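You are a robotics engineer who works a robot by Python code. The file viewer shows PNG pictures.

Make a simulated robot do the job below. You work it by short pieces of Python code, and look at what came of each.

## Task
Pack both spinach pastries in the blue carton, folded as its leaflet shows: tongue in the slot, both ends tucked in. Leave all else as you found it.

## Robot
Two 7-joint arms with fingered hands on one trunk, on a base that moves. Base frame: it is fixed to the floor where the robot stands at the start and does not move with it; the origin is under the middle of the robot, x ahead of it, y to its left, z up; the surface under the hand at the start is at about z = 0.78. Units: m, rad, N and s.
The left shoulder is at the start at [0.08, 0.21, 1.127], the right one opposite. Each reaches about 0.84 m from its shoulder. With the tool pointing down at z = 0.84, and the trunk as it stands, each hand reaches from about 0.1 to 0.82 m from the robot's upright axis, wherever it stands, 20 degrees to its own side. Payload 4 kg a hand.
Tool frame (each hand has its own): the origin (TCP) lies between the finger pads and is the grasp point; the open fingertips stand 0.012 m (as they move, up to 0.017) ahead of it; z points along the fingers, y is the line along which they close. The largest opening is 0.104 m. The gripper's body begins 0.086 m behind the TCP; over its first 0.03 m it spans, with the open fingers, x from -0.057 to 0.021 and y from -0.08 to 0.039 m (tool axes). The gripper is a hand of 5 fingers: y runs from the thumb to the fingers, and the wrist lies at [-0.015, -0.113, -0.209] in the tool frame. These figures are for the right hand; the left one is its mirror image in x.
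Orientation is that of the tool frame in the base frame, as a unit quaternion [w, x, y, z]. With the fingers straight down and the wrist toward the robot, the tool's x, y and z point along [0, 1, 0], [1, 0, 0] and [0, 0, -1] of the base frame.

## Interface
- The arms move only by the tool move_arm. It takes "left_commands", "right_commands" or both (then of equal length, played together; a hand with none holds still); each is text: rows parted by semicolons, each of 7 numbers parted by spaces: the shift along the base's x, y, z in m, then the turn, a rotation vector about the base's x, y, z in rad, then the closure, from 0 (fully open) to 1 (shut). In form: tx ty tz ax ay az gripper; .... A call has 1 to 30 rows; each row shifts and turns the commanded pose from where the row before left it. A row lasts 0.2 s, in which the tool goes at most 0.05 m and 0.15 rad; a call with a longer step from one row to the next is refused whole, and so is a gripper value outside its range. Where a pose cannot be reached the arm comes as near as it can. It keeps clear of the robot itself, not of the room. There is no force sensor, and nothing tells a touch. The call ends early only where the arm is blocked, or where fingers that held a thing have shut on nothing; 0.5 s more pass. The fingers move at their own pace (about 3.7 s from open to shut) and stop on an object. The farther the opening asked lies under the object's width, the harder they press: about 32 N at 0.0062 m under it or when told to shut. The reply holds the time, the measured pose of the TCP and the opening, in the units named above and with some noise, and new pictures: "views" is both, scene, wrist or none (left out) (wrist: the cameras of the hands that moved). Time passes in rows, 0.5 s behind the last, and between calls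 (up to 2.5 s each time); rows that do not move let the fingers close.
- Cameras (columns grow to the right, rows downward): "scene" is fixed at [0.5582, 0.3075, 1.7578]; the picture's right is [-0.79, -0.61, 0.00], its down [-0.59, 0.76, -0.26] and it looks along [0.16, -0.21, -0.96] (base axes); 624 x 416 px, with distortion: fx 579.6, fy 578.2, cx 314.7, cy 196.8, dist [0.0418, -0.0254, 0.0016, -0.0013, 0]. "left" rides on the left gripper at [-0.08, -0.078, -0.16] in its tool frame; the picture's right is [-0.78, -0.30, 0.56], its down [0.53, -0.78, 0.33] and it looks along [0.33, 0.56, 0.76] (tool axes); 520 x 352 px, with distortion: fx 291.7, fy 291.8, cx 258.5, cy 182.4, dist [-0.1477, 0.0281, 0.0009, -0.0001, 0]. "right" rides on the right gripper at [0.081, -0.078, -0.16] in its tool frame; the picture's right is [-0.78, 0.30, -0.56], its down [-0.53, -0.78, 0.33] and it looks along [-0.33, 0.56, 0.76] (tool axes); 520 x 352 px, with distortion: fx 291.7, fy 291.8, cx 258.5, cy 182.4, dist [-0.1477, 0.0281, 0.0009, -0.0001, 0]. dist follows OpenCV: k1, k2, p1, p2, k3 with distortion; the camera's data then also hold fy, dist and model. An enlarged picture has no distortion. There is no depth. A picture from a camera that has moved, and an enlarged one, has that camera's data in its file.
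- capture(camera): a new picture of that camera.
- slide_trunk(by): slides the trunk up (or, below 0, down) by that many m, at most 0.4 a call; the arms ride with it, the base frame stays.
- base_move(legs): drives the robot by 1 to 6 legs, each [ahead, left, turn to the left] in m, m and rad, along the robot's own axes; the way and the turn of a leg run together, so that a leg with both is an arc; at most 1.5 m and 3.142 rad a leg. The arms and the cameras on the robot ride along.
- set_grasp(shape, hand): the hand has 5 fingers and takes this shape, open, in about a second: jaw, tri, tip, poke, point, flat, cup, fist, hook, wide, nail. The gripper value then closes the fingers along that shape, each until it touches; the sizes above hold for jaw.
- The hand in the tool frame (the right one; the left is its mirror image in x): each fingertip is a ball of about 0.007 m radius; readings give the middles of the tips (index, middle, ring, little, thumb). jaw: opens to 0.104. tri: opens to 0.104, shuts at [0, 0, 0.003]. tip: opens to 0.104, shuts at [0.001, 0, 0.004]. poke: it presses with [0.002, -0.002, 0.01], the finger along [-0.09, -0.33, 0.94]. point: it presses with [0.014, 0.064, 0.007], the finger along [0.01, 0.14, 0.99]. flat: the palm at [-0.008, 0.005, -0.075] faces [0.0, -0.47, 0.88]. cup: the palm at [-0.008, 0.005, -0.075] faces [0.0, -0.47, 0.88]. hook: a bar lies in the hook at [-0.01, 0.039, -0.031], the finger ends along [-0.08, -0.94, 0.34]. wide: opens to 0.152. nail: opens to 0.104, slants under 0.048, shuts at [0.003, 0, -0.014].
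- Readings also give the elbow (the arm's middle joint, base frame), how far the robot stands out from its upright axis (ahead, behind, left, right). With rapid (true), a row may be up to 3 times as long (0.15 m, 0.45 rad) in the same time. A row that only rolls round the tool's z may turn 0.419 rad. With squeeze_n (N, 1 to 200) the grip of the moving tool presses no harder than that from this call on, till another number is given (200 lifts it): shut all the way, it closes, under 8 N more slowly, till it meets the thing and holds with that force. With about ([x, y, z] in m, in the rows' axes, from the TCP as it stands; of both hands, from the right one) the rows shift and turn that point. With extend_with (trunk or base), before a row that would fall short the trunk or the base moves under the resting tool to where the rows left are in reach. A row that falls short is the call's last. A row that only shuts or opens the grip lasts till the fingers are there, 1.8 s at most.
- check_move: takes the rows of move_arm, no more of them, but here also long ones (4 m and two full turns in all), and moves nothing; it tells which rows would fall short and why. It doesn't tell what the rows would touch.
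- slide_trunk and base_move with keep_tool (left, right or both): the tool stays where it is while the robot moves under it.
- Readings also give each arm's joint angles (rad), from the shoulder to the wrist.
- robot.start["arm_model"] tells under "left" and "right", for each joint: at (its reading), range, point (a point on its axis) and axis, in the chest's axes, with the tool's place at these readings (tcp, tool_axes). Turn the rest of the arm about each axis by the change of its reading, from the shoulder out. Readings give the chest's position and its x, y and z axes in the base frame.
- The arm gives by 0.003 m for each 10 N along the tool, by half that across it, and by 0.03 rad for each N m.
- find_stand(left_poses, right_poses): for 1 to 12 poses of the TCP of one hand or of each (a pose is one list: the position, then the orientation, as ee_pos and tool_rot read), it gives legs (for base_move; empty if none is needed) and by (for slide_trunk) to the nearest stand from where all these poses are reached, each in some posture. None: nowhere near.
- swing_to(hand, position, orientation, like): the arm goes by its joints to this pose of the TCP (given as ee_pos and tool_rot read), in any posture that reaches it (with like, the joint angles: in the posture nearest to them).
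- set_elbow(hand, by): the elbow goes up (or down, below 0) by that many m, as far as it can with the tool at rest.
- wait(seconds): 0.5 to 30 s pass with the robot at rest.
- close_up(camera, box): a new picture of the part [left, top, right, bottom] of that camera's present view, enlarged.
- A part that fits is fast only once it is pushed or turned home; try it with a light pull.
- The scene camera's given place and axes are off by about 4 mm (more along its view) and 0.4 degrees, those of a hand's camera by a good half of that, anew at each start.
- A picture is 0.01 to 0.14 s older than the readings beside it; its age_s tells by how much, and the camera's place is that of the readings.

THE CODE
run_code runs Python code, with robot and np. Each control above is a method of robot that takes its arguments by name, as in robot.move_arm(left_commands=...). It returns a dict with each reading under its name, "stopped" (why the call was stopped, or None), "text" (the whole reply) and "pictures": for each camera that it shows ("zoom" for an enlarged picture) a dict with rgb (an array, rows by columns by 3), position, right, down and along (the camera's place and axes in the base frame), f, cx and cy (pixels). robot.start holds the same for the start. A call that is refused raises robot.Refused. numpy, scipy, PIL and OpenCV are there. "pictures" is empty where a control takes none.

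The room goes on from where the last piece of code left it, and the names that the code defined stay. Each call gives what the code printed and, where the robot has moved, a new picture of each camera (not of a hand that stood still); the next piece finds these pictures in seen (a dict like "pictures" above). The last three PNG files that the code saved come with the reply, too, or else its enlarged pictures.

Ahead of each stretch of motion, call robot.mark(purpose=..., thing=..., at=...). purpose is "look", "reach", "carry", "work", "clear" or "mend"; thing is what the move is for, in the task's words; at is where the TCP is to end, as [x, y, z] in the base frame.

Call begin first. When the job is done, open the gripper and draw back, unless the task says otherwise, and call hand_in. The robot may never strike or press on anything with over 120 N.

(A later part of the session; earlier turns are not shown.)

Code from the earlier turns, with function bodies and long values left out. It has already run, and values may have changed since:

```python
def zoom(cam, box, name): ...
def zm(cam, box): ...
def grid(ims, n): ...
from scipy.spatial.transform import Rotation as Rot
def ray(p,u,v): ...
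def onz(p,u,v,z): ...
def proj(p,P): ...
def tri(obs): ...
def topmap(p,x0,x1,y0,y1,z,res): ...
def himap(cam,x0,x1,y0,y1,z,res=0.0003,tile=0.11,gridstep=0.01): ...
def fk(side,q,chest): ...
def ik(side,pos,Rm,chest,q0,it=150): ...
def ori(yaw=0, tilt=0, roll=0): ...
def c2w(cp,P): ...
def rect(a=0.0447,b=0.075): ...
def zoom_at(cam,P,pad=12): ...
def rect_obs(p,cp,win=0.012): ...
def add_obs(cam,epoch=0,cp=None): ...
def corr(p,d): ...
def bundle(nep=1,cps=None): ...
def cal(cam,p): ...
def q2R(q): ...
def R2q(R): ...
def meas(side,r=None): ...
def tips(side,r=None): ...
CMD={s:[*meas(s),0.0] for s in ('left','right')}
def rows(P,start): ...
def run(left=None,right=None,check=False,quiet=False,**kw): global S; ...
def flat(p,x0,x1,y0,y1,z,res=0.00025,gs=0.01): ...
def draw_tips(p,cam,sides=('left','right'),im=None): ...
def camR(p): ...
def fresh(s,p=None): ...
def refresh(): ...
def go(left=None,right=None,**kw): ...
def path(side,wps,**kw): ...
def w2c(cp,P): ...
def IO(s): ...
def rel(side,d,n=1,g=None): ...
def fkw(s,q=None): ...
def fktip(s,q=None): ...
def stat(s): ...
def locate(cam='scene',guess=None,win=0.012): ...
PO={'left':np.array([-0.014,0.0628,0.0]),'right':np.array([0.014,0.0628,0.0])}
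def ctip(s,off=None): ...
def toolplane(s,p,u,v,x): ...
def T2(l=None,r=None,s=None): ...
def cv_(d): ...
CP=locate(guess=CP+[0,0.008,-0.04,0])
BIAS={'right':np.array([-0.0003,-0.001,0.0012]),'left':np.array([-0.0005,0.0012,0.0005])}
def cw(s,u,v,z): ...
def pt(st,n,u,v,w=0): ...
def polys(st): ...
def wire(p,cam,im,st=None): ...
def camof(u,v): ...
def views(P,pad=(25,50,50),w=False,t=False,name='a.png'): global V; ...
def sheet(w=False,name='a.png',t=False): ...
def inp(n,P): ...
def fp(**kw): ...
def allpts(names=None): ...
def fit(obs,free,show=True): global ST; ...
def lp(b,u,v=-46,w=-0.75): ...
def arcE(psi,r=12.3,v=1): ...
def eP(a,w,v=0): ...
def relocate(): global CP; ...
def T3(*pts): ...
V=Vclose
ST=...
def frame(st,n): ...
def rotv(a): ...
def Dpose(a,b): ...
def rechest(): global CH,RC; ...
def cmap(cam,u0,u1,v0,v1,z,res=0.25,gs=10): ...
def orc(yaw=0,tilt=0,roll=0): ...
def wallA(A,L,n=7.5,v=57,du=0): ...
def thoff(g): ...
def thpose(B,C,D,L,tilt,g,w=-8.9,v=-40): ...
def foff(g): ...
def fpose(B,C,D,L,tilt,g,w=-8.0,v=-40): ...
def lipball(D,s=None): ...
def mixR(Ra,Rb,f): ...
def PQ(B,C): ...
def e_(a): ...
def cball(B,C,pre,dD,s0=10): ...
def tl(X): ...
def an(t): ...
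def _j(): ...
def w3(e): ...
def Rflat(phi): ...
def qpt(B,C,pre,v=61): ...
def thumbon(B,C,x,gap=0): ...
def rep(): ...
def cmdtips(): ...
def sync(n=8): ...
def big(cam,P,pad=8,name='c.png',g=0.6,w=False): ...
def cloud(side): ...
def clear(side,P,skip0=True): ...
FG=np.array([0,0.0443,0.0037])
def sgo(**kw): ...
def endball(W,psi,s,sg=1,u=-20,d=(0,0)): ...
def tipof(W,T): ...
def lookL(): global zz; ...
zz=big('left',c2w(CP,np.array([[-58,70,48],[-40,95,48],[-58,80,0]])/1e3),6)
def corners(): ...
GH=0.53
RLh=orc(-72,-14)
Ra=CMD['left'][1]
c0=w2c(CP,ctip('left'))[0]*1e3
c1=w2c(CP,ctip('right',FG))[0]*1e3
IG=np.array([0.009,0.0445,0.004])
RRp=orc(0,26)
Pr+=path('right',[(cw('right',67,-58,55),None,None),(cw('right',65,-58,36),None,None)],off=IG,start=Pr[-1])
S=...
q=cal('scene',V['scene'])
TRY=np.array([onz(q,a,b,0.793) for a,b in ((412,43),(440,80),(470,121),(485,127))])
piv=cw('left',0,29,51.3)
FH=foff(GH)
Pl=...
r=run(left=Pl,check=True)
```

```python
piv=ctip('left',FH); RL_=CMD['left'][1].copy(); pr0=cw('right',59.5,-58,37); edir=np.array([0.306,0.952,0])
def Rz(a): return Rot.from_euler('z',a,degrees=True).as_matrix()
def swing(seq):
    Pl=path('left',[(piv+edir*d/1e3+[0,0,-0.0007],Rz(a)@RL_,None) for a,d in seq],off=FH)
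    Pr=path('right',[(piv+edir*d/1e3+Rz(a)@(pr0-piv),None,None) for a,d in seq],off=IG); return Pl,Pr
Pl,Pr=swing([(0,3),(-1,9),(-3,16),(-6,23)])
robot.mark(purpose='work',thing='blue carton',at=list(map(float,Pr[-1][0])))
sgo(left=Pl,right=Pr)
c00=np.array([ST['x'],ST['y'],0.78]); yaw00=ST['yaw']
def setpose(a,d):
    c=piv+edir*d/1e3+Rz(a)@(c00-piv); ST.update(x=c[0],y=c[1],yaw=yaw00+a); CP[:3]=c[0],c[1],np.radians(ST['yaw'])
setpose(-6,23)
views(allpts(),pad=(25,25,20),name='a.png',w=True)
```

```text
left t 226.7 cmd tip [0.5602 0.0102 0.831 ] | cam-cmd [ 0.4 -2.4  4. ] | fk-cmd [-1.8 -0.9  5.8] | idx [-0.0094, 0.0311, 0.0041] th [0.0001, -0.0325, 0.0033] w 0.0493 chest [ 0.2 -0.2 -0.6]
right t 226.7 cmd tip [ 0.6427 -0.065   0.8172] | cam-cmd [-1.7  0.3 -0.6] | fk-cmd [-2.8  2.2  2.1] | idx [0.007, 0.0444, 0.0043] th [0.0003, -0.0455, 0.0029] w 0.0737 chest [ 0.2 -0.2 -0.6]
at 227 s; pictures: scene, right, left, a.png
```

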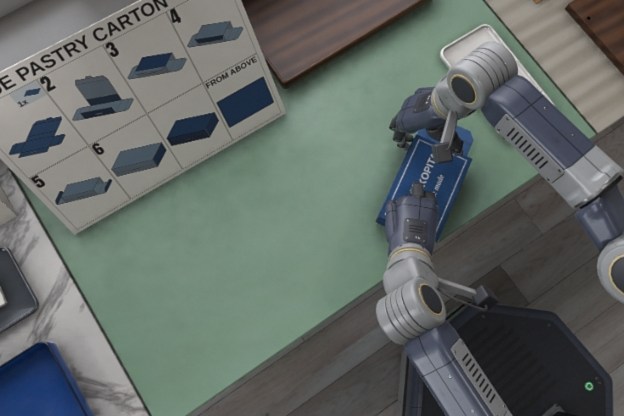

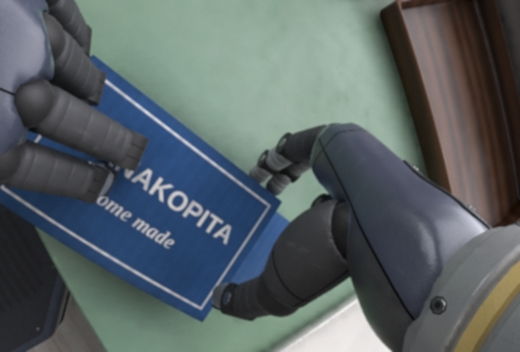

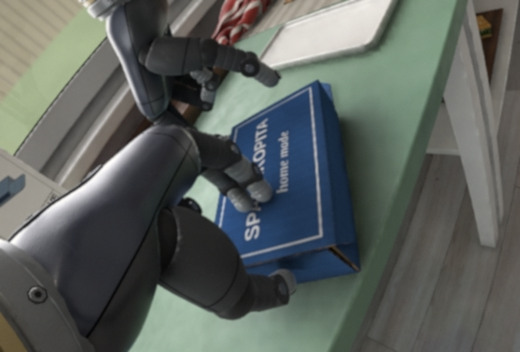

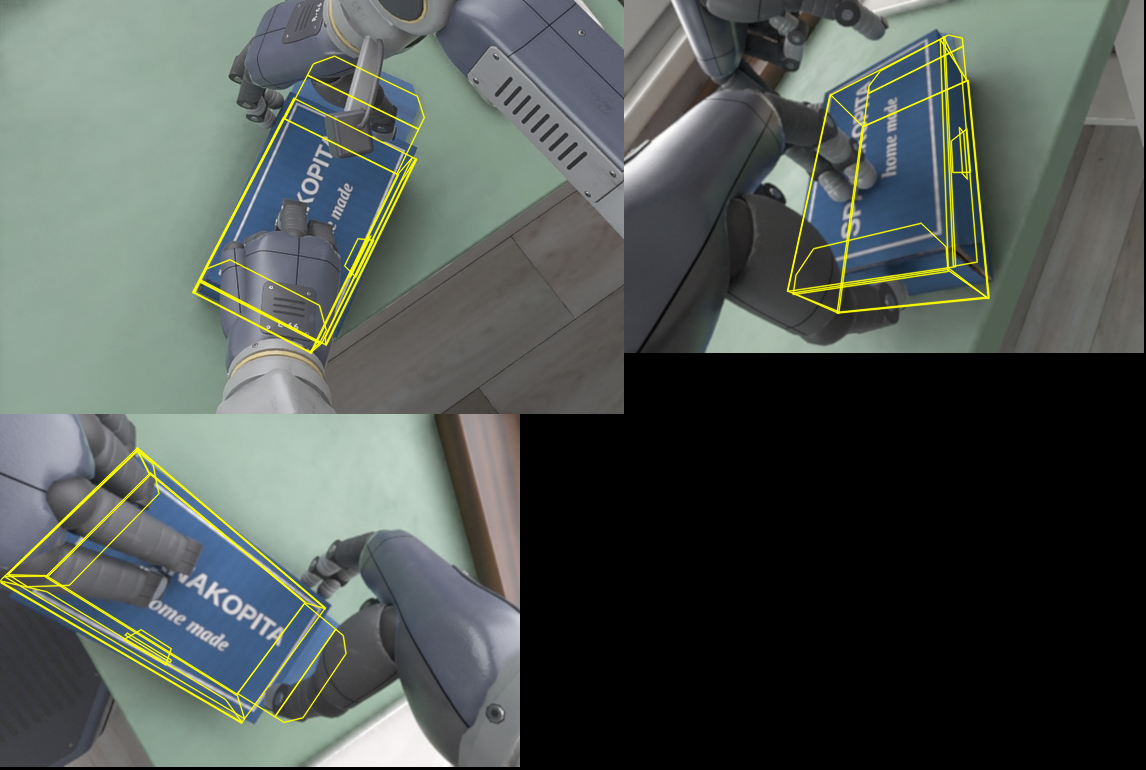

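```python
Pl,Pr=swing([(-12,27),(-18,29),(-24,30),(-30,30),(-36,30),(-42,30),(-48,30),(-53,30)])
r=run(left=Pl,right=Pr,check=True)
if 'every row is in reach' in r['text']:
    robot.mark(purpose='work',thing='blue carton',at=list(map(float,Pr[-1][0])))
    sgo(left=Pl,right=Pr)
    setpose(-53,26)
    views(allpts(),pad=(25,25,20),name='a.png'); sheet(True,'b.png',True)
```

```text
every row is in reach
left fingertips at the last pose, as now bent (base frame): [[0.563, 0.024, 0.83], [0.579, 0.016, 0.831], [0.611, 0.061, 0.879], [0.624, 0.06, 0.885], [0.591, 0.079, 0.816]]
right fingertips at the last pose, as now bent (base frame): [[0.565, -0.087, 0.817], [0.57, -0.102, 0.817], [0.554, -0.124, 0.893], [0.56, -0.135, 0.899], [0.49, -0.116, 0.857]]
left t 228.8 cmd tip [0.5624 0.0244 0.831 ] | cam-cmd [ 0.8 -1.4  4.4] | fk-cmd [-1.1  0.4  5.8] | idx [-0.0094, 0.0311, 0.0041] th [0.0001, -0.0325, 0.0033] w 0.0488 chest [ 0.7 -0.2 -0.5]
right t 228.8 cmd tip [ 0.5637 -0.0869  0.8182] | cam-cmd [ 1.5 -0.7 -0.7] | fk-cmd [-0.4  1.3  1.8] | idx [0.0081, 0.0428, 0.0039] th [0.0003, -0.0455, 0.0029] w 0.0721 chest [ 0.7 -0.2 -0.5]
at 229 s; pictures: scene, right, left, a.png, b.png
```

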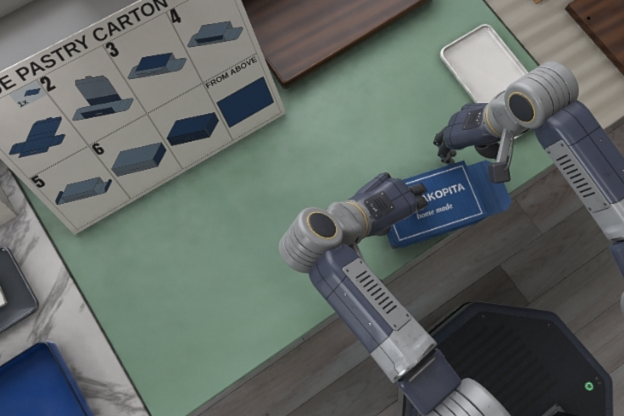

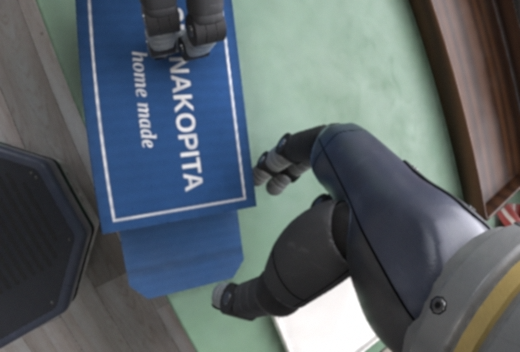

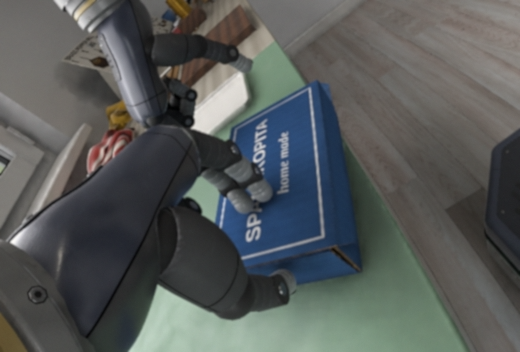

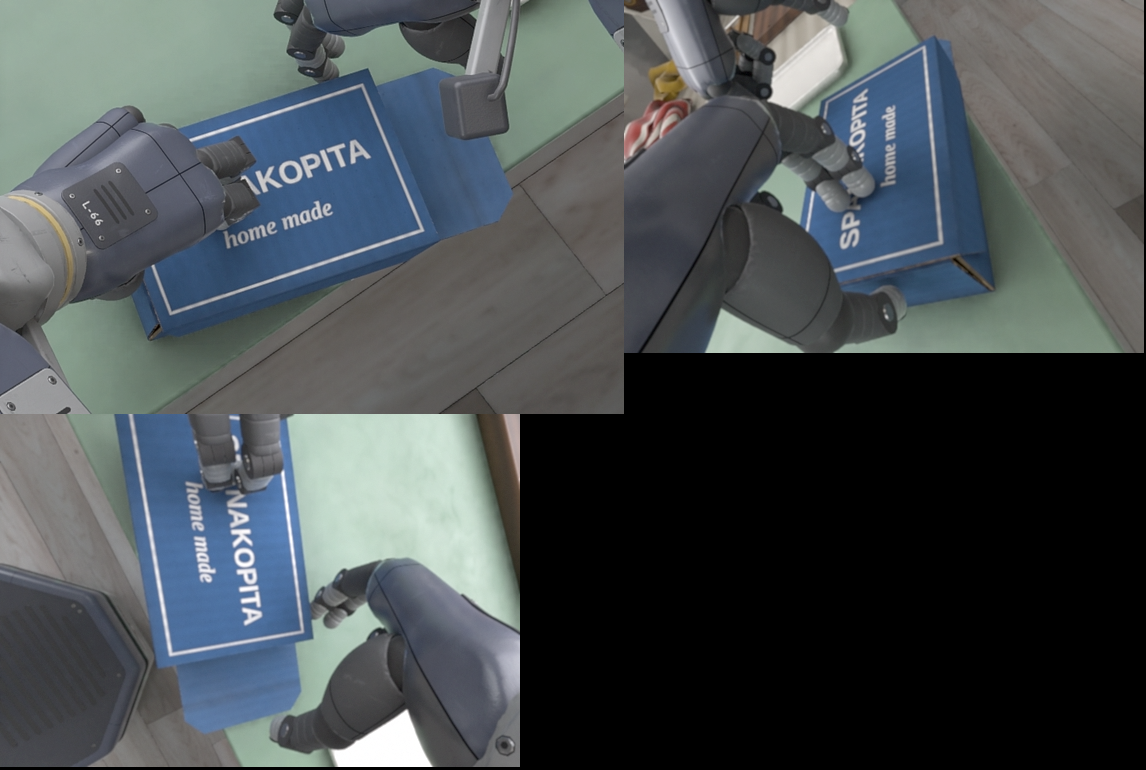

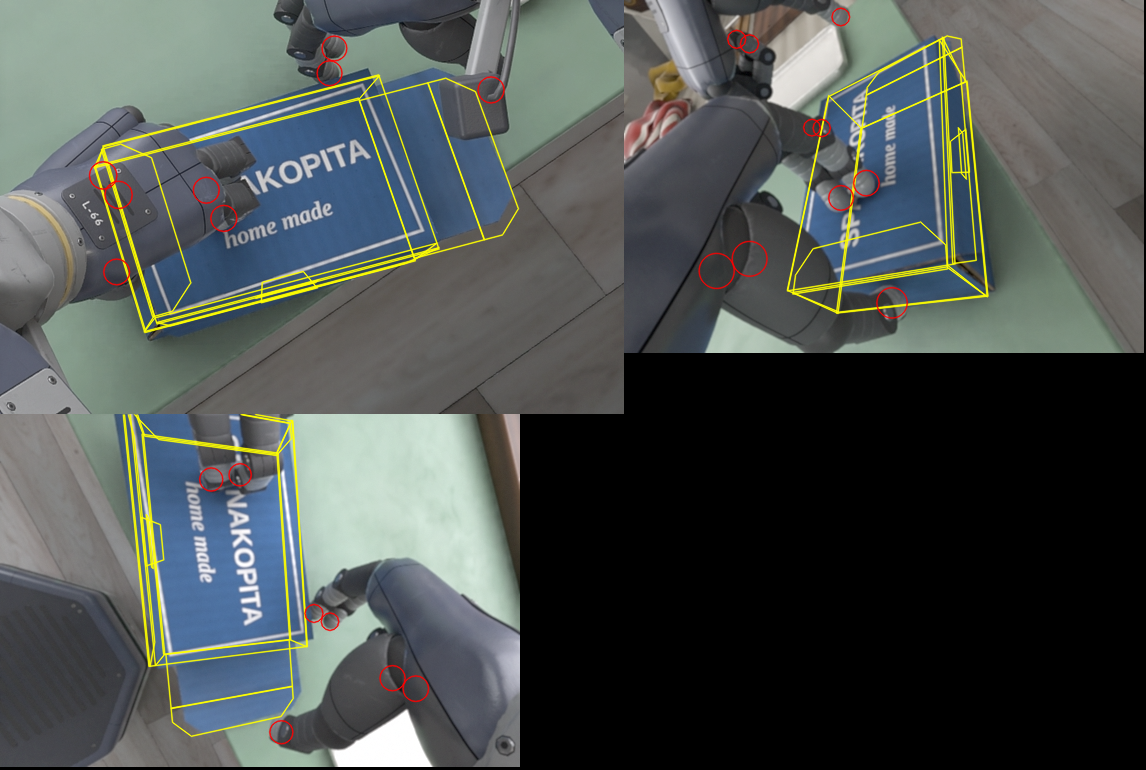

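```python
fit([('TR',48.5,-133,436,68),('TR',-36.3,-147,513,194),('TR',-48.5,-133,498,222),('C',198.3,-80,-1.4,439,237),('C',95.9,-80,-1.4,368,68),('C',198.3,80,-1.4,162,326),('base',-50,80,-0.7,151,341),
     ('C',198.3,-80,-1.4,159,668),('C',95.9,-80,-1.4,314,638),('TR',-48.5,-133,184,720),('TR',-36.3,-147,204,734),('TR',48.5,-133,301,690),
     ('C',198.3,80,-1.4,959,255),('base',-50,80,-1.4,995,290),('C',198.3,-80,-1.4,935,37),('C',95.9,-80,-1.4,820,101)],['x','y','yaw','B','C'],show=False)
q=cal('scene',V['scene']); TE=np.array([onz(q,a,b,0.779) for a,b in ((506,171),(622,90),(178,400),(300,314))]); print((w2c(CP,TE)*1e3).round(1), ((TE[:,0]-0.492-0.322*TE[:,1])*1e3).round(1))
print((w2c(CP,tips('left'))*1e3).round(1)[[0,1,4]])
RUr=orc(40,-50); Ra=CMD['right'][1]
Pr=path('right',[(cw('right',64,-62,62),None,None),(cw('right',45,-105,78),mixR(Ra,RUr,.15),None),(cw('right',-20,-150,75),mixR(Ra,RUr,.38),None)],off=IG)
for p,R_,g in Pr: print((w2c(CP,p+np.array(S['right_fingertips'])@R_.T)*1e3).round(0)[[0,4]].tolist())
r=run(right=Pr,check=True)
if 'every row is in reach' in r['text']:
    robot.mark(purpose='reach',thing='right end of the blue carton',at=list(map(float,Pr[-1][0])))
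    sgo(right=Pr)
    S=robot.set_grasp(shape='point',hand='right'); refresh(); CMD['right'][2]=0
    print(S['right_fingertips'],PO['right'],w2c(CP,ctip('right'))*1e3)
```

```text
x=0.5525(0.00031)  y=-0.005524(0.00032)  yaw=-33.76(0.13)  B=89.59(0.49)  C=91.11(0.72) | res mm [1.1 0.5 1.  0.3 0.8 1.3 1.1 0.6 0.4 0.5 0.8 0.6 0.1 0.5 0.8 0.6] cam [ 0.3  0.5 -0.5 -0.4  1.3 -1.7 -0.1  0.3 -0.  -2.8 -0.6  4.8]
[[ -21.8 -149.1   -2.2]
 [   2.3 -232.8   -2.2]
 [ -86.6   76.5   -2.2]
 [ -62.6   -5.7   -2.2]] [-2.7 -2.5 -3.2 -2.6]
[[ -7.   29.7  54.2]
 [ 10.6  33.1  54.3]
 [-14.2  91.9  39.6]]
[[64.0, -65.0, 62.0], [19.0, -130.0, 102.0]]
[[55.0, -86.0, 70.0], [6.0, -153.0, 102.0]]
[[45.0, -108.0, 78.0], [-6.0, -176.0, 101.0]]
[[23.0, -123.0, 77.0], [-30.0, -192.0, 91.0]]
[[2.0, -138.0, 75.0], [-53.0, -207.0, 81.0]]
[[-20.0, -153.0, 74.0], [-75.0, -222.0, 71.0]]
every row is in reach
right fingertips at the last pose, as now bent (base frame): [[0.451, -0.121, 0.855], [0.456, -0.137, 0.856], [0.406, -0.163, 0.912], [0.407, -0.175, 0.92], [0.367, -0.147, 0.852]]
right t 230.7 cmd tip [ 0.452  -0.1207  0.8556] | cam-cmd [-2.   0.4 -0.2] | fk-cmd [-3.7  2.4  1.5] | idx [0.0085, 0.0439, 0.0038] th [-0.0001, -0.045, 0.0035] w 0.0726 chest [-0.3 -0.3 -0.6]
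[[0.0137, 0.0667, -0.0008], [-0.0093, -0.0079, -0.0519], [-0.025, -0.0095, -0.0594], [-0.038, -0.0099, -0.0605], [0.0179, 0.0334, -0.0267]] [0.014  0.0628 0.    ] [[ -10.6076 -134.2471   78.9715]]
at 232 s; pictures: scene, right
```

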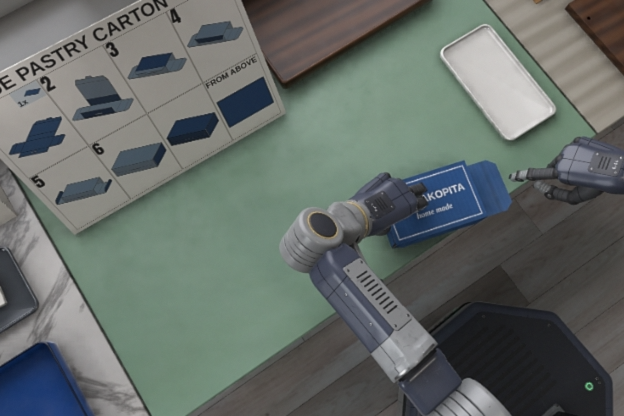

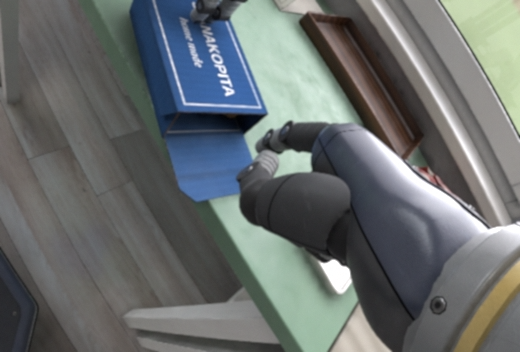

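```python
vax=cv_([0,1,0]); uax=cv_([1,0,0])
def Rw(t): return Rot.from_rotvec(-np.radians(t)*uax).as_matrix()@rotv(20)@orc(86,0)
print(cv_([0,1,0])@Rw(-40)[:,2], cv_([0,1,0])@orc(88,-40)[:,2])
Ra=CMD['right'][1]
Pa=path('right',[(cw('right',-38,-150,48),mixR(Ra,RUr,.4),None),(cw('right',-56,-155,14),mixR(Ra,RUr,.8),None),(cw('right',-56,-152,-13),RUr,None),(cw('right',-40,-135,-15),None,None,.012)],off=PO['right']); clear('right',Pa); print()
wp=[]
for W,s,u,f in ((0,13,-40,0),(12,13.5,-39,.06),(24,15,-35,.16),(36,18,-29,.3),(48,20.5,-23,.46),(60,21,-20,.64),(72,21,-20,.82),(84,21.5,-20,1)):
    wp.append((cw('right',*endball(W,W,s,sg=-1,u=u,d=1.5*e_(W+90))),mixR(RUr,Rw(-8),f),None,0.016))
wp+=[(cw('right',-20,-85,64),Rw(0),None,0.005),(cw('right',-20,-78,65.5),Rw(7),None,0.004),(cw('right',-20,-73.5,68.5),Rw(12),None,0.004)]
Pb=path('right',wp,off=PO['right'],start=Pa[-1]); clear('right',Pb); print()
Pc=path('right',[(cw('right',-20,-85,54),Rw(5),None),(cw('right',-20,-96,42),Rw(-30),None),(cw('right',-20,-88,44),Rw(-50),None),(cw('right',-20,-110,33),Rw(-45),None),(cw('right',-20,-80,34),Rw(-50),None)],off=PO['right'],start=Pb[-1]); clear('right',Pc)
r=run(right=Pa+Pb+Pc,check=True)
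```

```text
0.6040227735550535 0.6423960408422583
[ -20. -140.   68.] t63(0) f61(0) b57(0)
[ -28. -145.   58.] t53(0) f51(0) b59(0)
[ -37. -151.   47.] t45(0) f40(0) b64(0)
[ -43. -152.   36.] t38(0) f29(0) b65(0)
[ -49. -154.   25.] t33(0) f19(0) b67(0)
[ -55. -156.   13.] t33(0) f10(0) b69(0)
[ -55. -154.   -0.] t29(0) f3(0) b67(0)
[ -55. -153.  -14.] t29(0) f8(0) b67(0)
[ -47. -144.  -15.] t19(0) f6(0) b59(0)
[ -39. -136.  -16.] t9(0) f7(0) b51(0)

[ -39. -136.   -8.] t9(0) f-1(0) b49(0)
[ -38. -136.    4.] t9(0) f-3(0) b49(0)
[ -34. -135.   16.] t14(0) f9(0) b48(0)
[ -28. -133.   29.] t24(0) f22(0) b46(0)
[ -25. -130.   35.] t29(0) f28(0) b43(0)
[ -22. -127.   41.] t35(0) f34(0) b40(0)
[ -21. -122.   45.] t40(0) f38(0) b35(0)
[ -19. -118.   50.] t44(0) f43(0) b31(0)
[ -19. -112.   53.] t48(0) f46(0) b26(0)
[ -19. -106.   57.] t51(0) f50(0) b21(0)
[ -19. -100.   59.] t53(0) f52(0) b17(0)
[-19. -94.  61.] t56(0) f54(0) b13(0)
[-19. -90.  62.] t57(0) f55(0) b12(0)
[-19. -86.  63.] t58(0) f56(0) b11(0)
[-19. -82.  64.] t58(0) f57(0) b11(0)
[-19. -79.  65.] t59(0) f58(0) b12(0)
[-19. -77.  66.] t61(0) f59(0) b13(0)
[-19. -74.  68.] t62(0) f61(0) b15(0)

[-19. -86.  53.] t48(0) f46(0) b2(0)
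[-19. -88.  51.] t45(0) f44(0) b2(0)
[-19. -90.  48.] t43(0) f41(0) b4(0)
[-19. -92.  46.] t41(0) f39(0) b5(0)
[-19. -95.  44.] t38(0) f37(0) b8(0)
[-19. -97.  41.] t36(0) f34(0) b10(0)
[-19. -94.  42.] t34(2) f29(2) b7(0)
[-19. -91.  43.] t27(2) f20(2) b4(0)
[-19. -89.  43.] t21(2) f11(2) b2(0)
[ -19. -111.   32.] t23(1) f18(1) b24(0)
[-19. -81.  33.] t13(9) f-1(2) b-6(0)
every row is in reach
right fingertips at the last pose, as now bent (base frame): [[0.491, -0.061, 0.817], [0.44, -0.136, 0.795], [0.444, -0.152, 0.8], [0.451, -0.163, 0.802], [0.458, -0.084, 0.806]]
at 232 s; pictures: scene
```

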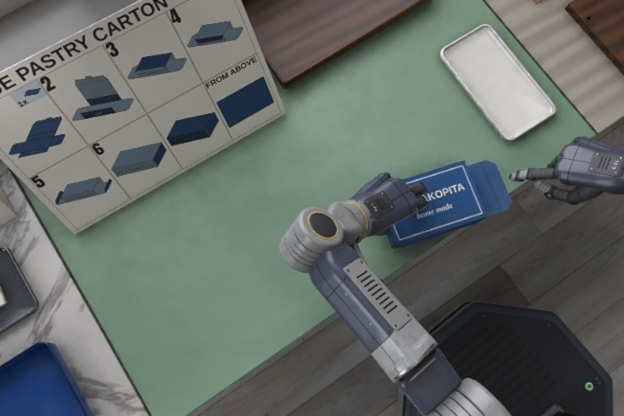

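```python
Pa=path('right',[(cw('right',-40,-152,48),mixR(Ra,RUr,.4),None),(cw('right',-59,-158,14),mixR(Ra,RUr,.8),None),(cw('right',-58,-154,-14),RUr,None),(cw('right',-40,-135,-16),None,None,.013)],off=PO['right'])
Pl=rel('left',[0,0,-0.0015],n=1)
robot.mark(purpose='reach',thing='right end of the blue carton',at=list(map(float,Pa[-1][0])))
sgo(right=Pa,left=Pl)
PR=c2w(CP,np.array([[-55,-40,0],[55,-40,46],[-50,-147,0],[50,-147,0],[0,-80,80]])/1e3)
views(PR,pad=(20,20,20),name='a.png'); sheet(True,'b.png',True)
print((w2c(CP,tips('right'))*1e3).round(1)[[0,4]])
```

```text
left t 235.6 cmd tip [0.5624 0.0244 0.8295] | cam-cmd [ 1.1 -2.7  6. ] | fk-cmd [ 0.7 -0.4  7.2] | idx [-0.0094, 0.0311, 0.0041] th [0.0001, -0.0325, 0.0033] w 0.0483 chest [-1.5 -1.3 -0.2]
right t 235.6 cmd tip [ 0.4441 -0.0969  0.7637] | cam-cmd [-0.7 -0.8  0.5] | fk-cmd [-1.  -0.2  1.4] | idx [0.0136, 0.0622, 0.0003] th [0.018, 0.0311, -0.0264] w 0.0959 chest [-1.5 -1.3 -0.2]
[[ -39.4 -137.3  -17. ]
 [ -73.2 -160.   -23.6]]
at 236 s; pictures: scene, right, a.png, b.png
```

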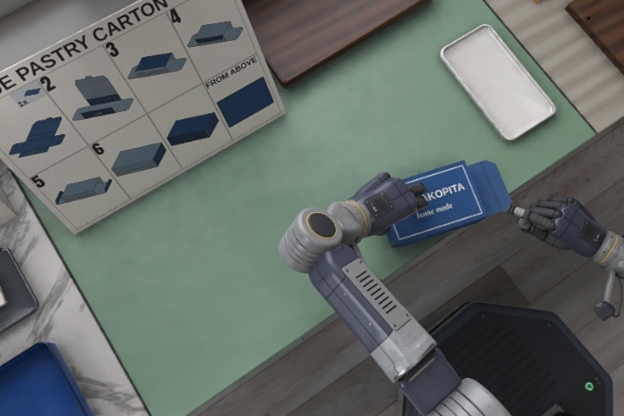

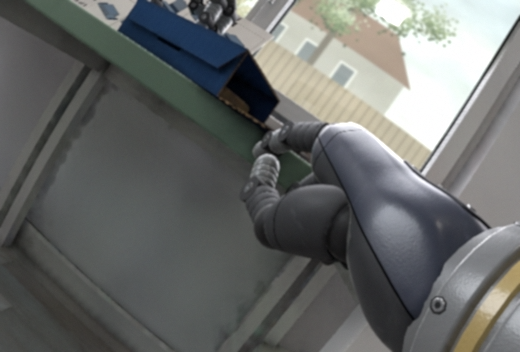

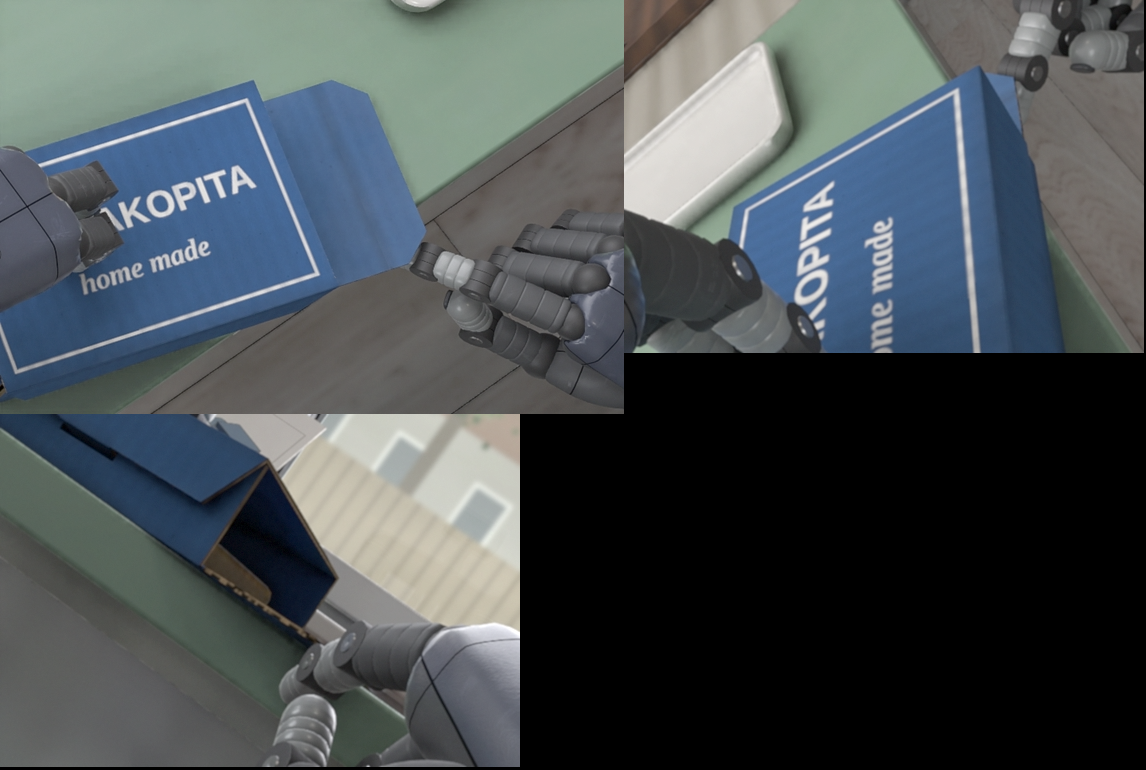

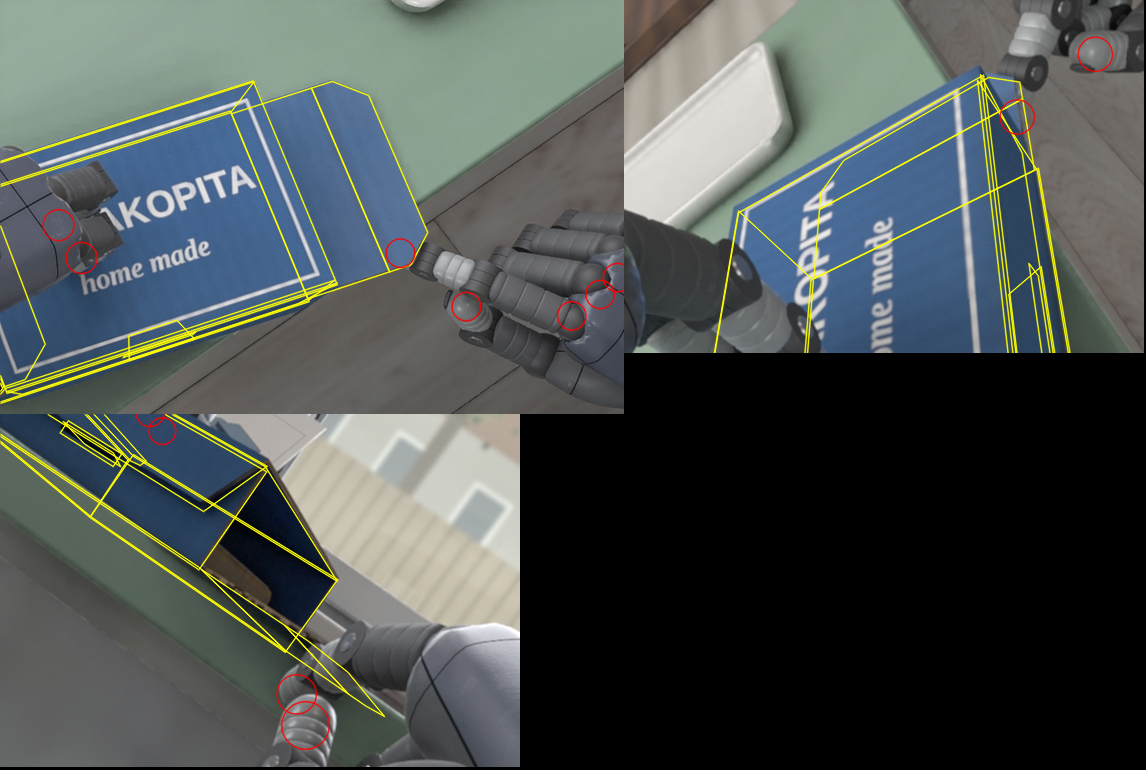

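```python
Pb=path('right',wp,off=PO['right'])
r=run(right=Pb,check=True)
def lookR():
    global zz
    views(PR2,pad=(20,20,20),name='a.png'); sheet(True,'b.png',True)
    print('right',(w2c(CP,tips('right'))*1e3).round(1)[[0,4]],'cmd',(w2c(CP,ctip('right')+BIAS['right'])*1e3).round(1))
    zz=big('left',c2w(CP,np.array([[-60,-60,0],[-55,-115,10],[20,-60,75],[20,-115,65]])/1e3),4)
PR2=c2w(CP,np.array([[-55,-45,0],[55,-45,46],[-50,-120,0],[50,-120,0],[0,-80,75]])/1e3)
if 'every row is in reach' in r['text']:
    robot.mark(purpose='work',thing='right end of the blue carton',at=list(map(float,Pb[-1][0])))
    sgo(right=Pb); ST.update(R=85,TR=35); lookR()
```

```text
every row is in reach
right fingertips at the last pose, as now bent (base frame): [[0.494, -0.057, 0.849], [0.461, -0.103, 0.922], [0.47, -0.111, 0.933], [0.479, -0.116, 0.941], [0.468, -0.07, 0.878]]
right t 239.6 cmd tip [ 0.494  -0.0599  0.8492] | cam-cmd [ 0.1 -1.3  0.2] | fk-cmd [-1.3 -0.4  2.4] | idx [0.0129, 0.0595, 0.0007] th [0.018, 0.0311, -0.0264] w 0.0959 chest [-1.3 -1.1  0.6]
right [[ -17.6  -78.8   68.3]
 [ -33.4 -101.5   96.6]] cmd [[-20.  -73.5  68.5]]
at 240 s; pictures: scene, right, a.png, b.png, c.png
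```

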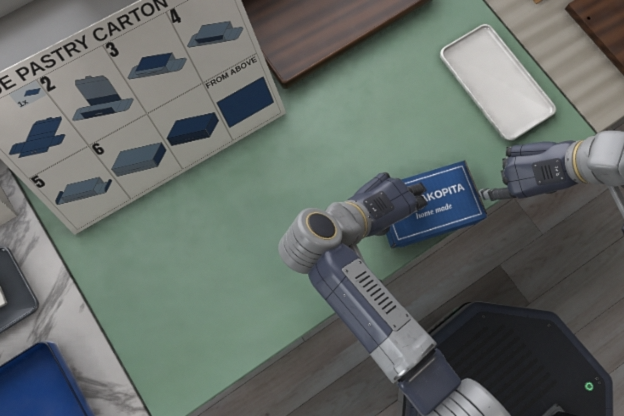

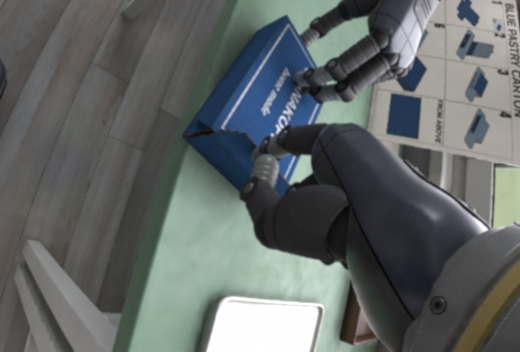

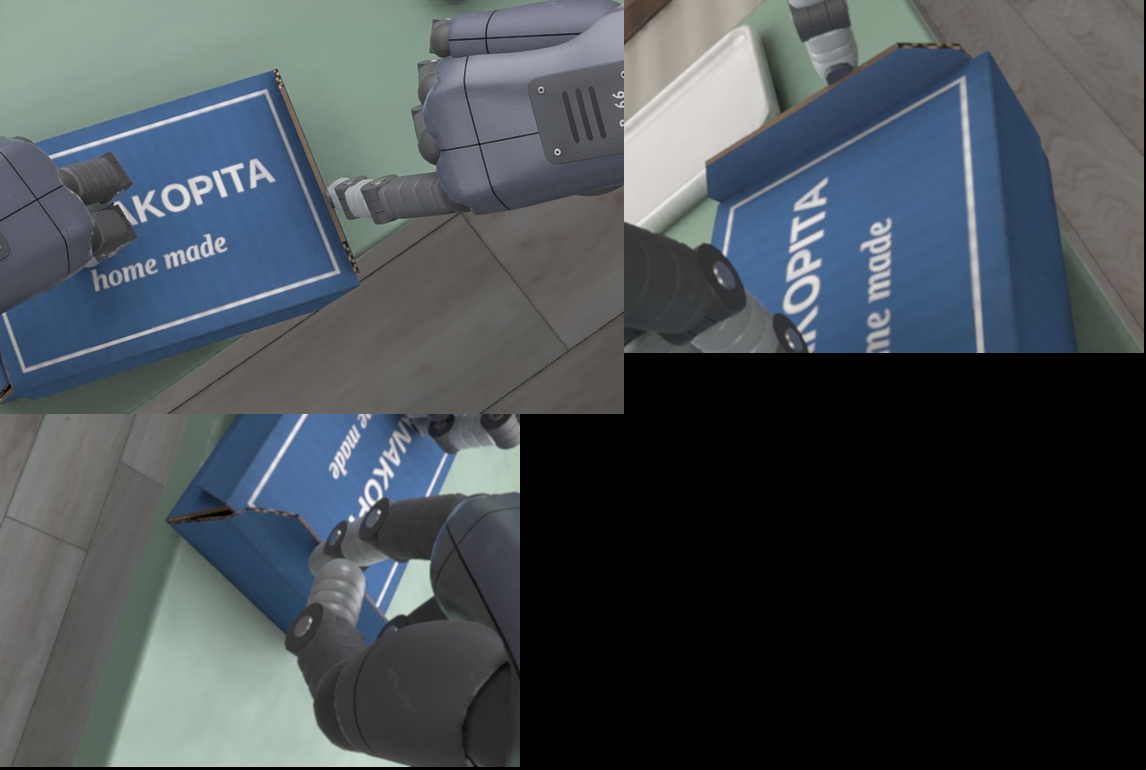

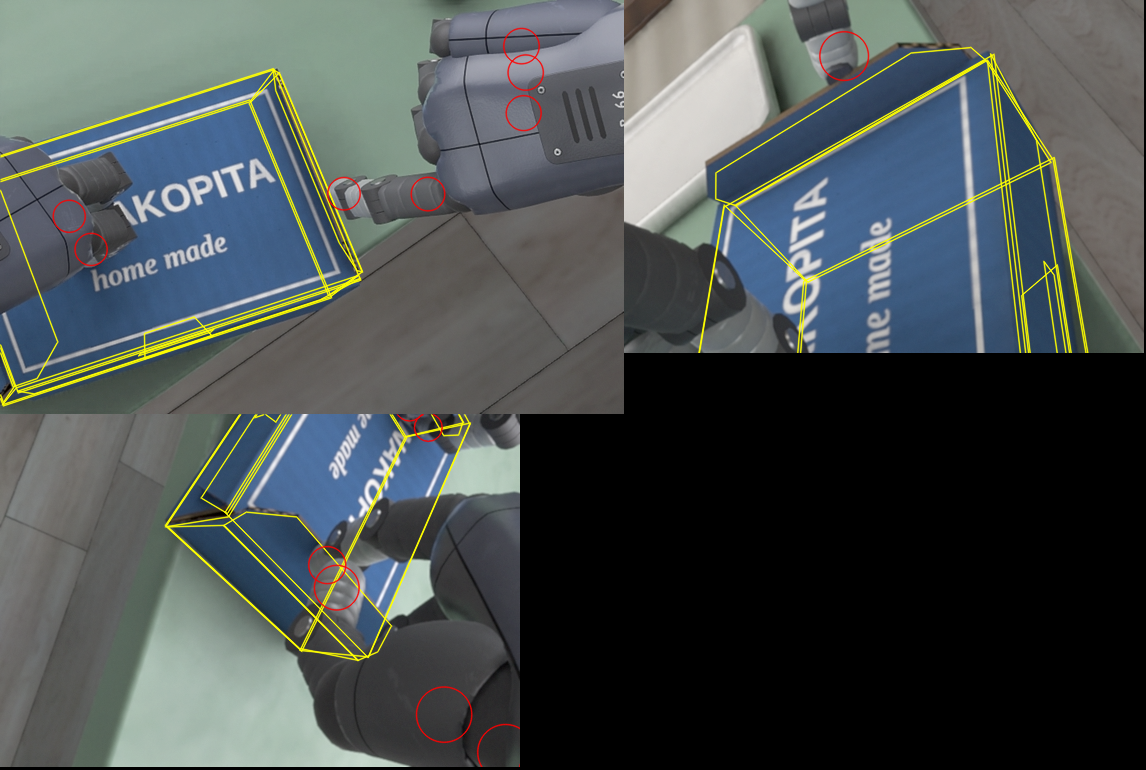

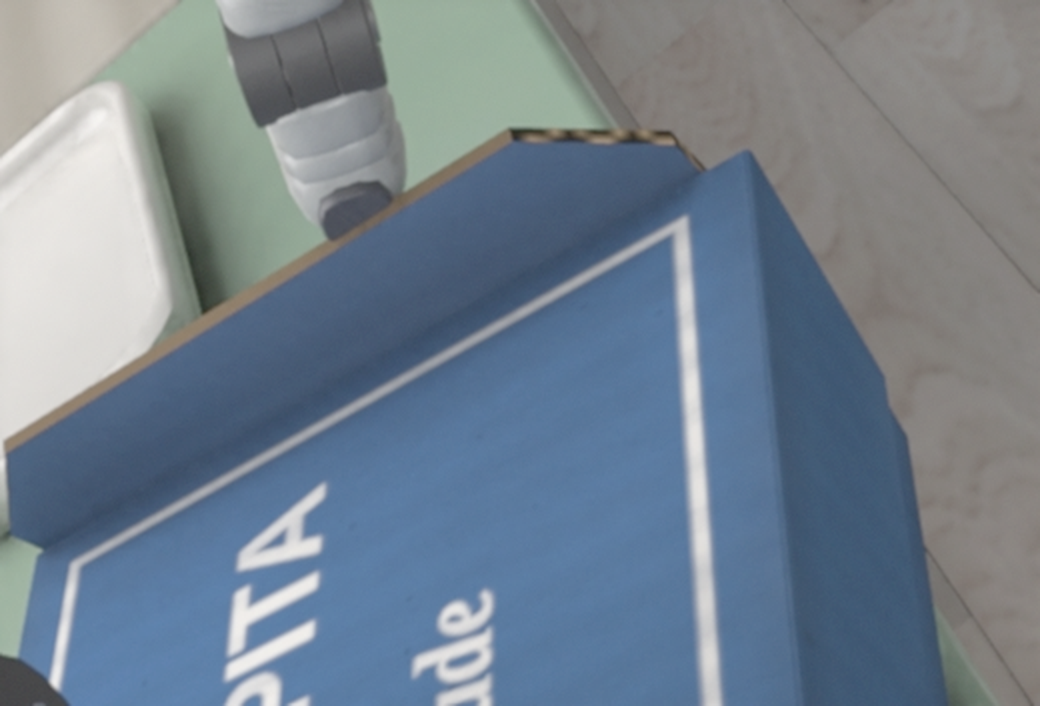

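```python
fit([('C',198.3,-80,-1.4,359,285),('C',95.9,-80,-1.4,274,69),('TR',-36.3,-147,-0.7,345,243),('TR',36.3,-147,-0.7,282,88),
     ('TR',-36.3,-147,-0.7,898,44),('TR',36.3,-147,-0.7,706,162),('TR',-48.5,-133,-0.7,959,46),('C',198.3,-80,-1.4,988,51),('C',95.9,-80,-1.4,719,204),
     ('TR',-36.3,-147,-0.7,298,515),('TR',-48.5,-133,-0.7,247,509),('base',-50,-80,-1.4,165,520),('R',-48.5,-122,-1.4,231,517)],['x','y','yaw','R','TR'],show=False)
tp=w2c(CP,pt(ST,'TR',-20,-147,-0.7))[0]*1e3; print(tp,w2c(CP,tips('right')[0])*1e3,w2c(CP,ctip('right')+BIAS['right'])*1e3)
```

```text
x=0.553(0.00057)  y=-0.004667(0.00053)  yaw=-34.55(0.4)  R=88.52(1.2)  TR=19.57(3.1) | res mm [1.  0.4 0.4 0.6 0.6 0.1 1.  0.8 0.7 0.8 1.5 0.3 1.5] cam [ 1.9  0.1 -1.3  0.3  0.8  2.6 -0.2 -0.  -0.9 -0.4 -1.1 -0.1]
[-20.     -73.3247  65.0505] [[-16.3599 -79.9638  68.2878]] [[-18.869  -74.7262  68.5   ]]
at 240 s; pictures: none, as the robot has not moved
```

```python
Pr=path('right',[(cw('right',-19,v,z),Rw(t),None,0.004) for v,z,t in ((-69.5,64.5,10),(-70.5,67,8),(-72,68.8,7))],off=PO['right'])
robot.mark(purpose='work',thing='right tuck of the blue carton',at=list(map(float,Pr[-1][0])))
sgo(right=Pr); ST.update(R=85,TR=36); lookR()
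```

```text
right t 240.9 cmd tip [ 0.4968 -0.0528  0.8498] | cam-cmd [-1.2 -0.7 -0.1] | fk-cmd [-2.1  0.8  1.6] | idx [0.0143, 0.064, -0.0009] th [0.018, 0.0311, -0.0264] w 0.0001 chest [-2.1 -0.2 -1.7]
right [[ -19.5  -72.7   68.5]
 [ -33.8 -102.7   93.9]] cmd [[-19.  -72.   68.8]]
at 241 s; pictures: scene, right, a.png, b.png, c.png
```

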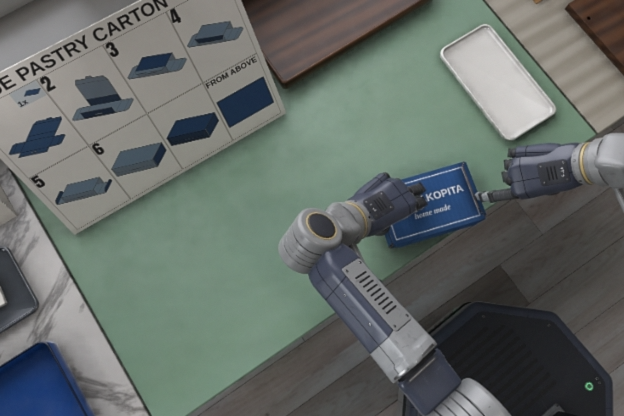

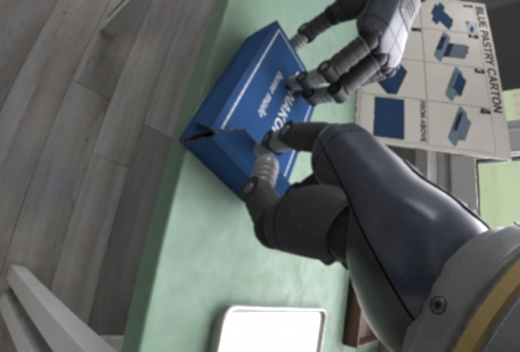

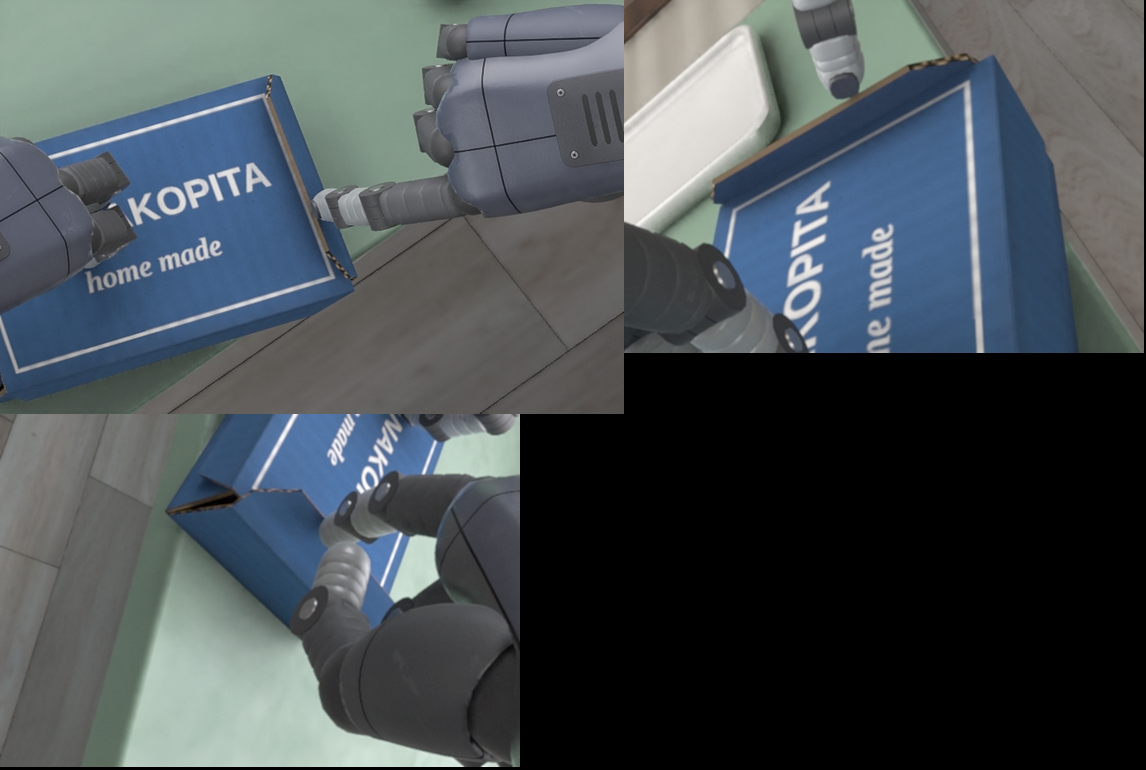

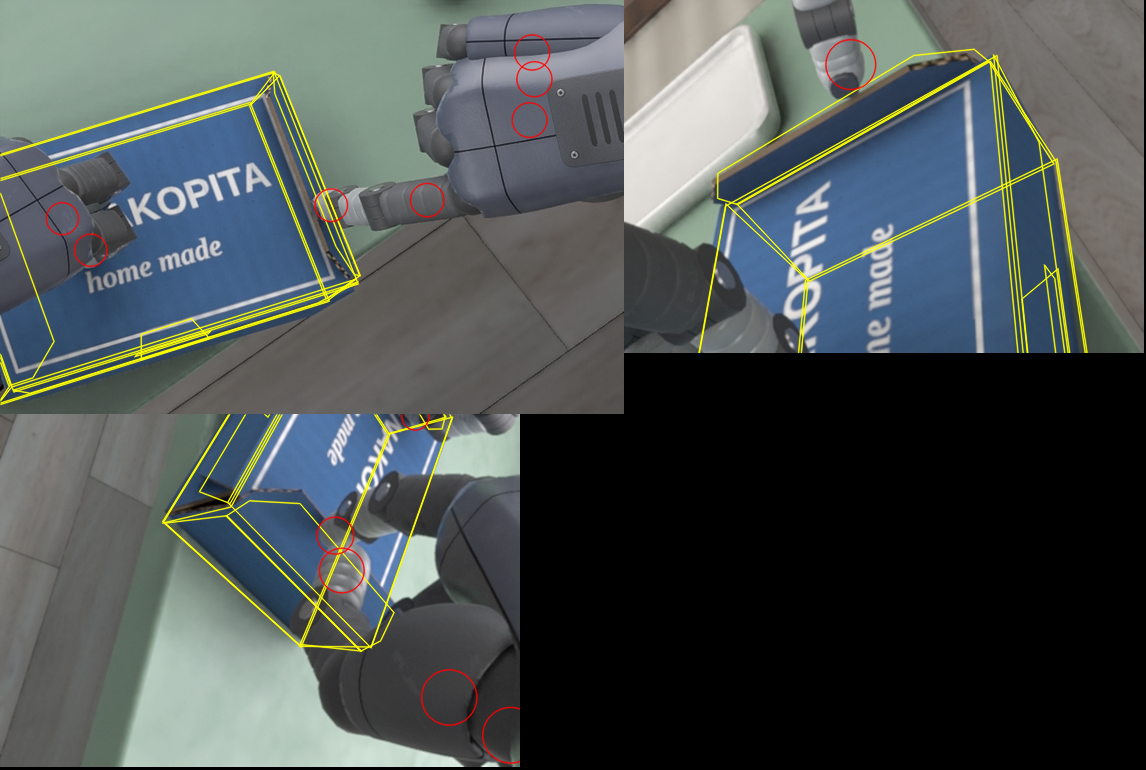

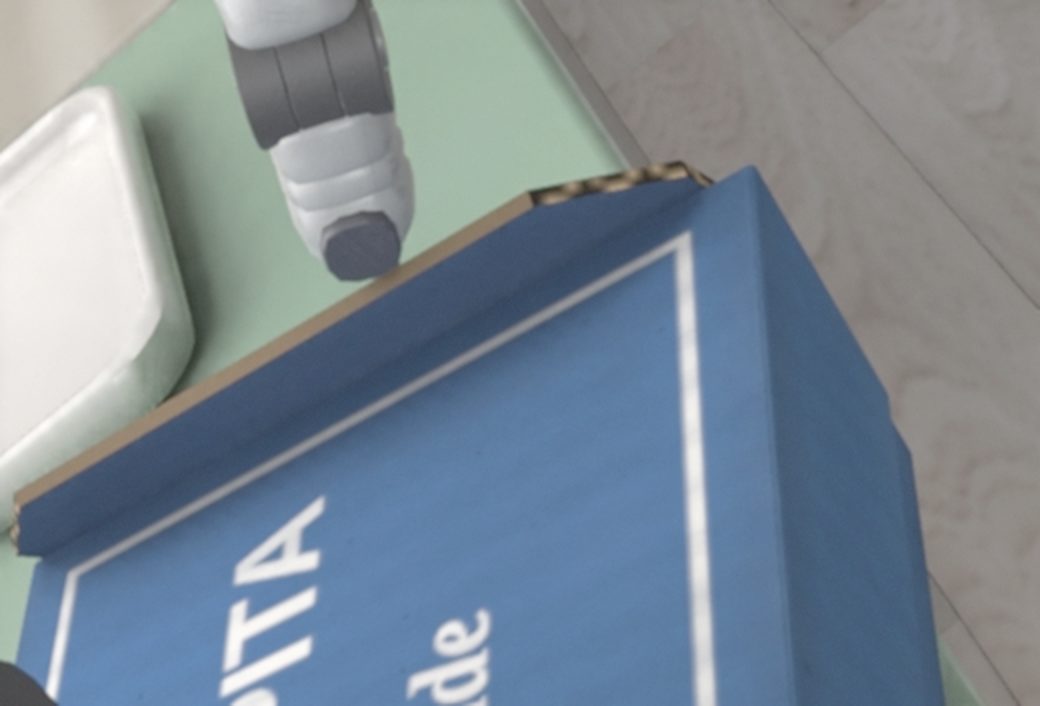

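```python
fit([('C',198.3,-80,-1.4,354,291),('C',95.9,-80,-1.4,271,74),('TR',-36.3,-147,-0.7,327,251),('TR',36.3,-147,-0.7,267,98),
     ('TR',-36.3,-147,-0.7,907,68),('TR',36.3,-147,-0.7,713,181),('TR',-48.5,-133,-0.7,965,58),('C',198.3,-80,-1.4,992,56),('C',95.9,-80,-1.4,723,205),
     ('TR',-36.3,-147,-0.7,302,490),('TR',-48.5,-133,-0.7,253,490),('base',-50,-80,-1.4,166,511),('R',-48.5,-122,-1.4,231,505)],['x','y','yaw','R','TR'],show=False)
tp=w2c(CP,pt(ST,'TR',-20,-147,-0.7))[0]*1e3; print(tp,w2c(CP,tips('right')[0])*1e3,w2c(CP,ctip('right')+BIAS['right'])*1e3)
views(c2w(CP,np.array([[-35,-62,55],[-5,-85,80]])/1e3),pad=(8,8,8),name='a.png',t=True)
```

```text
x=0.5542(0.00055)  y=-0.002428(0.00052)  yaw=-35.45(0.39)  R=86.07(1.1)  TR=38.53(2.8) | res mm [1.3 0.3 0.6 0.4 0.8 0.3 1.2 0.8 1.2 0.6 0.8 0.7 0.5] cam [ 2.   0.1 -2.3 -0.   0.   2.1 -0.4  0.5 -1.4 -1.  -1.9 -0.8]
[-20.     -68.6782  61.7783] [[-18.1156 -75.5698  68.5171]] [[-17.588  -74.8379  68.8   ]]
at 241 s; pictures: a.png
```

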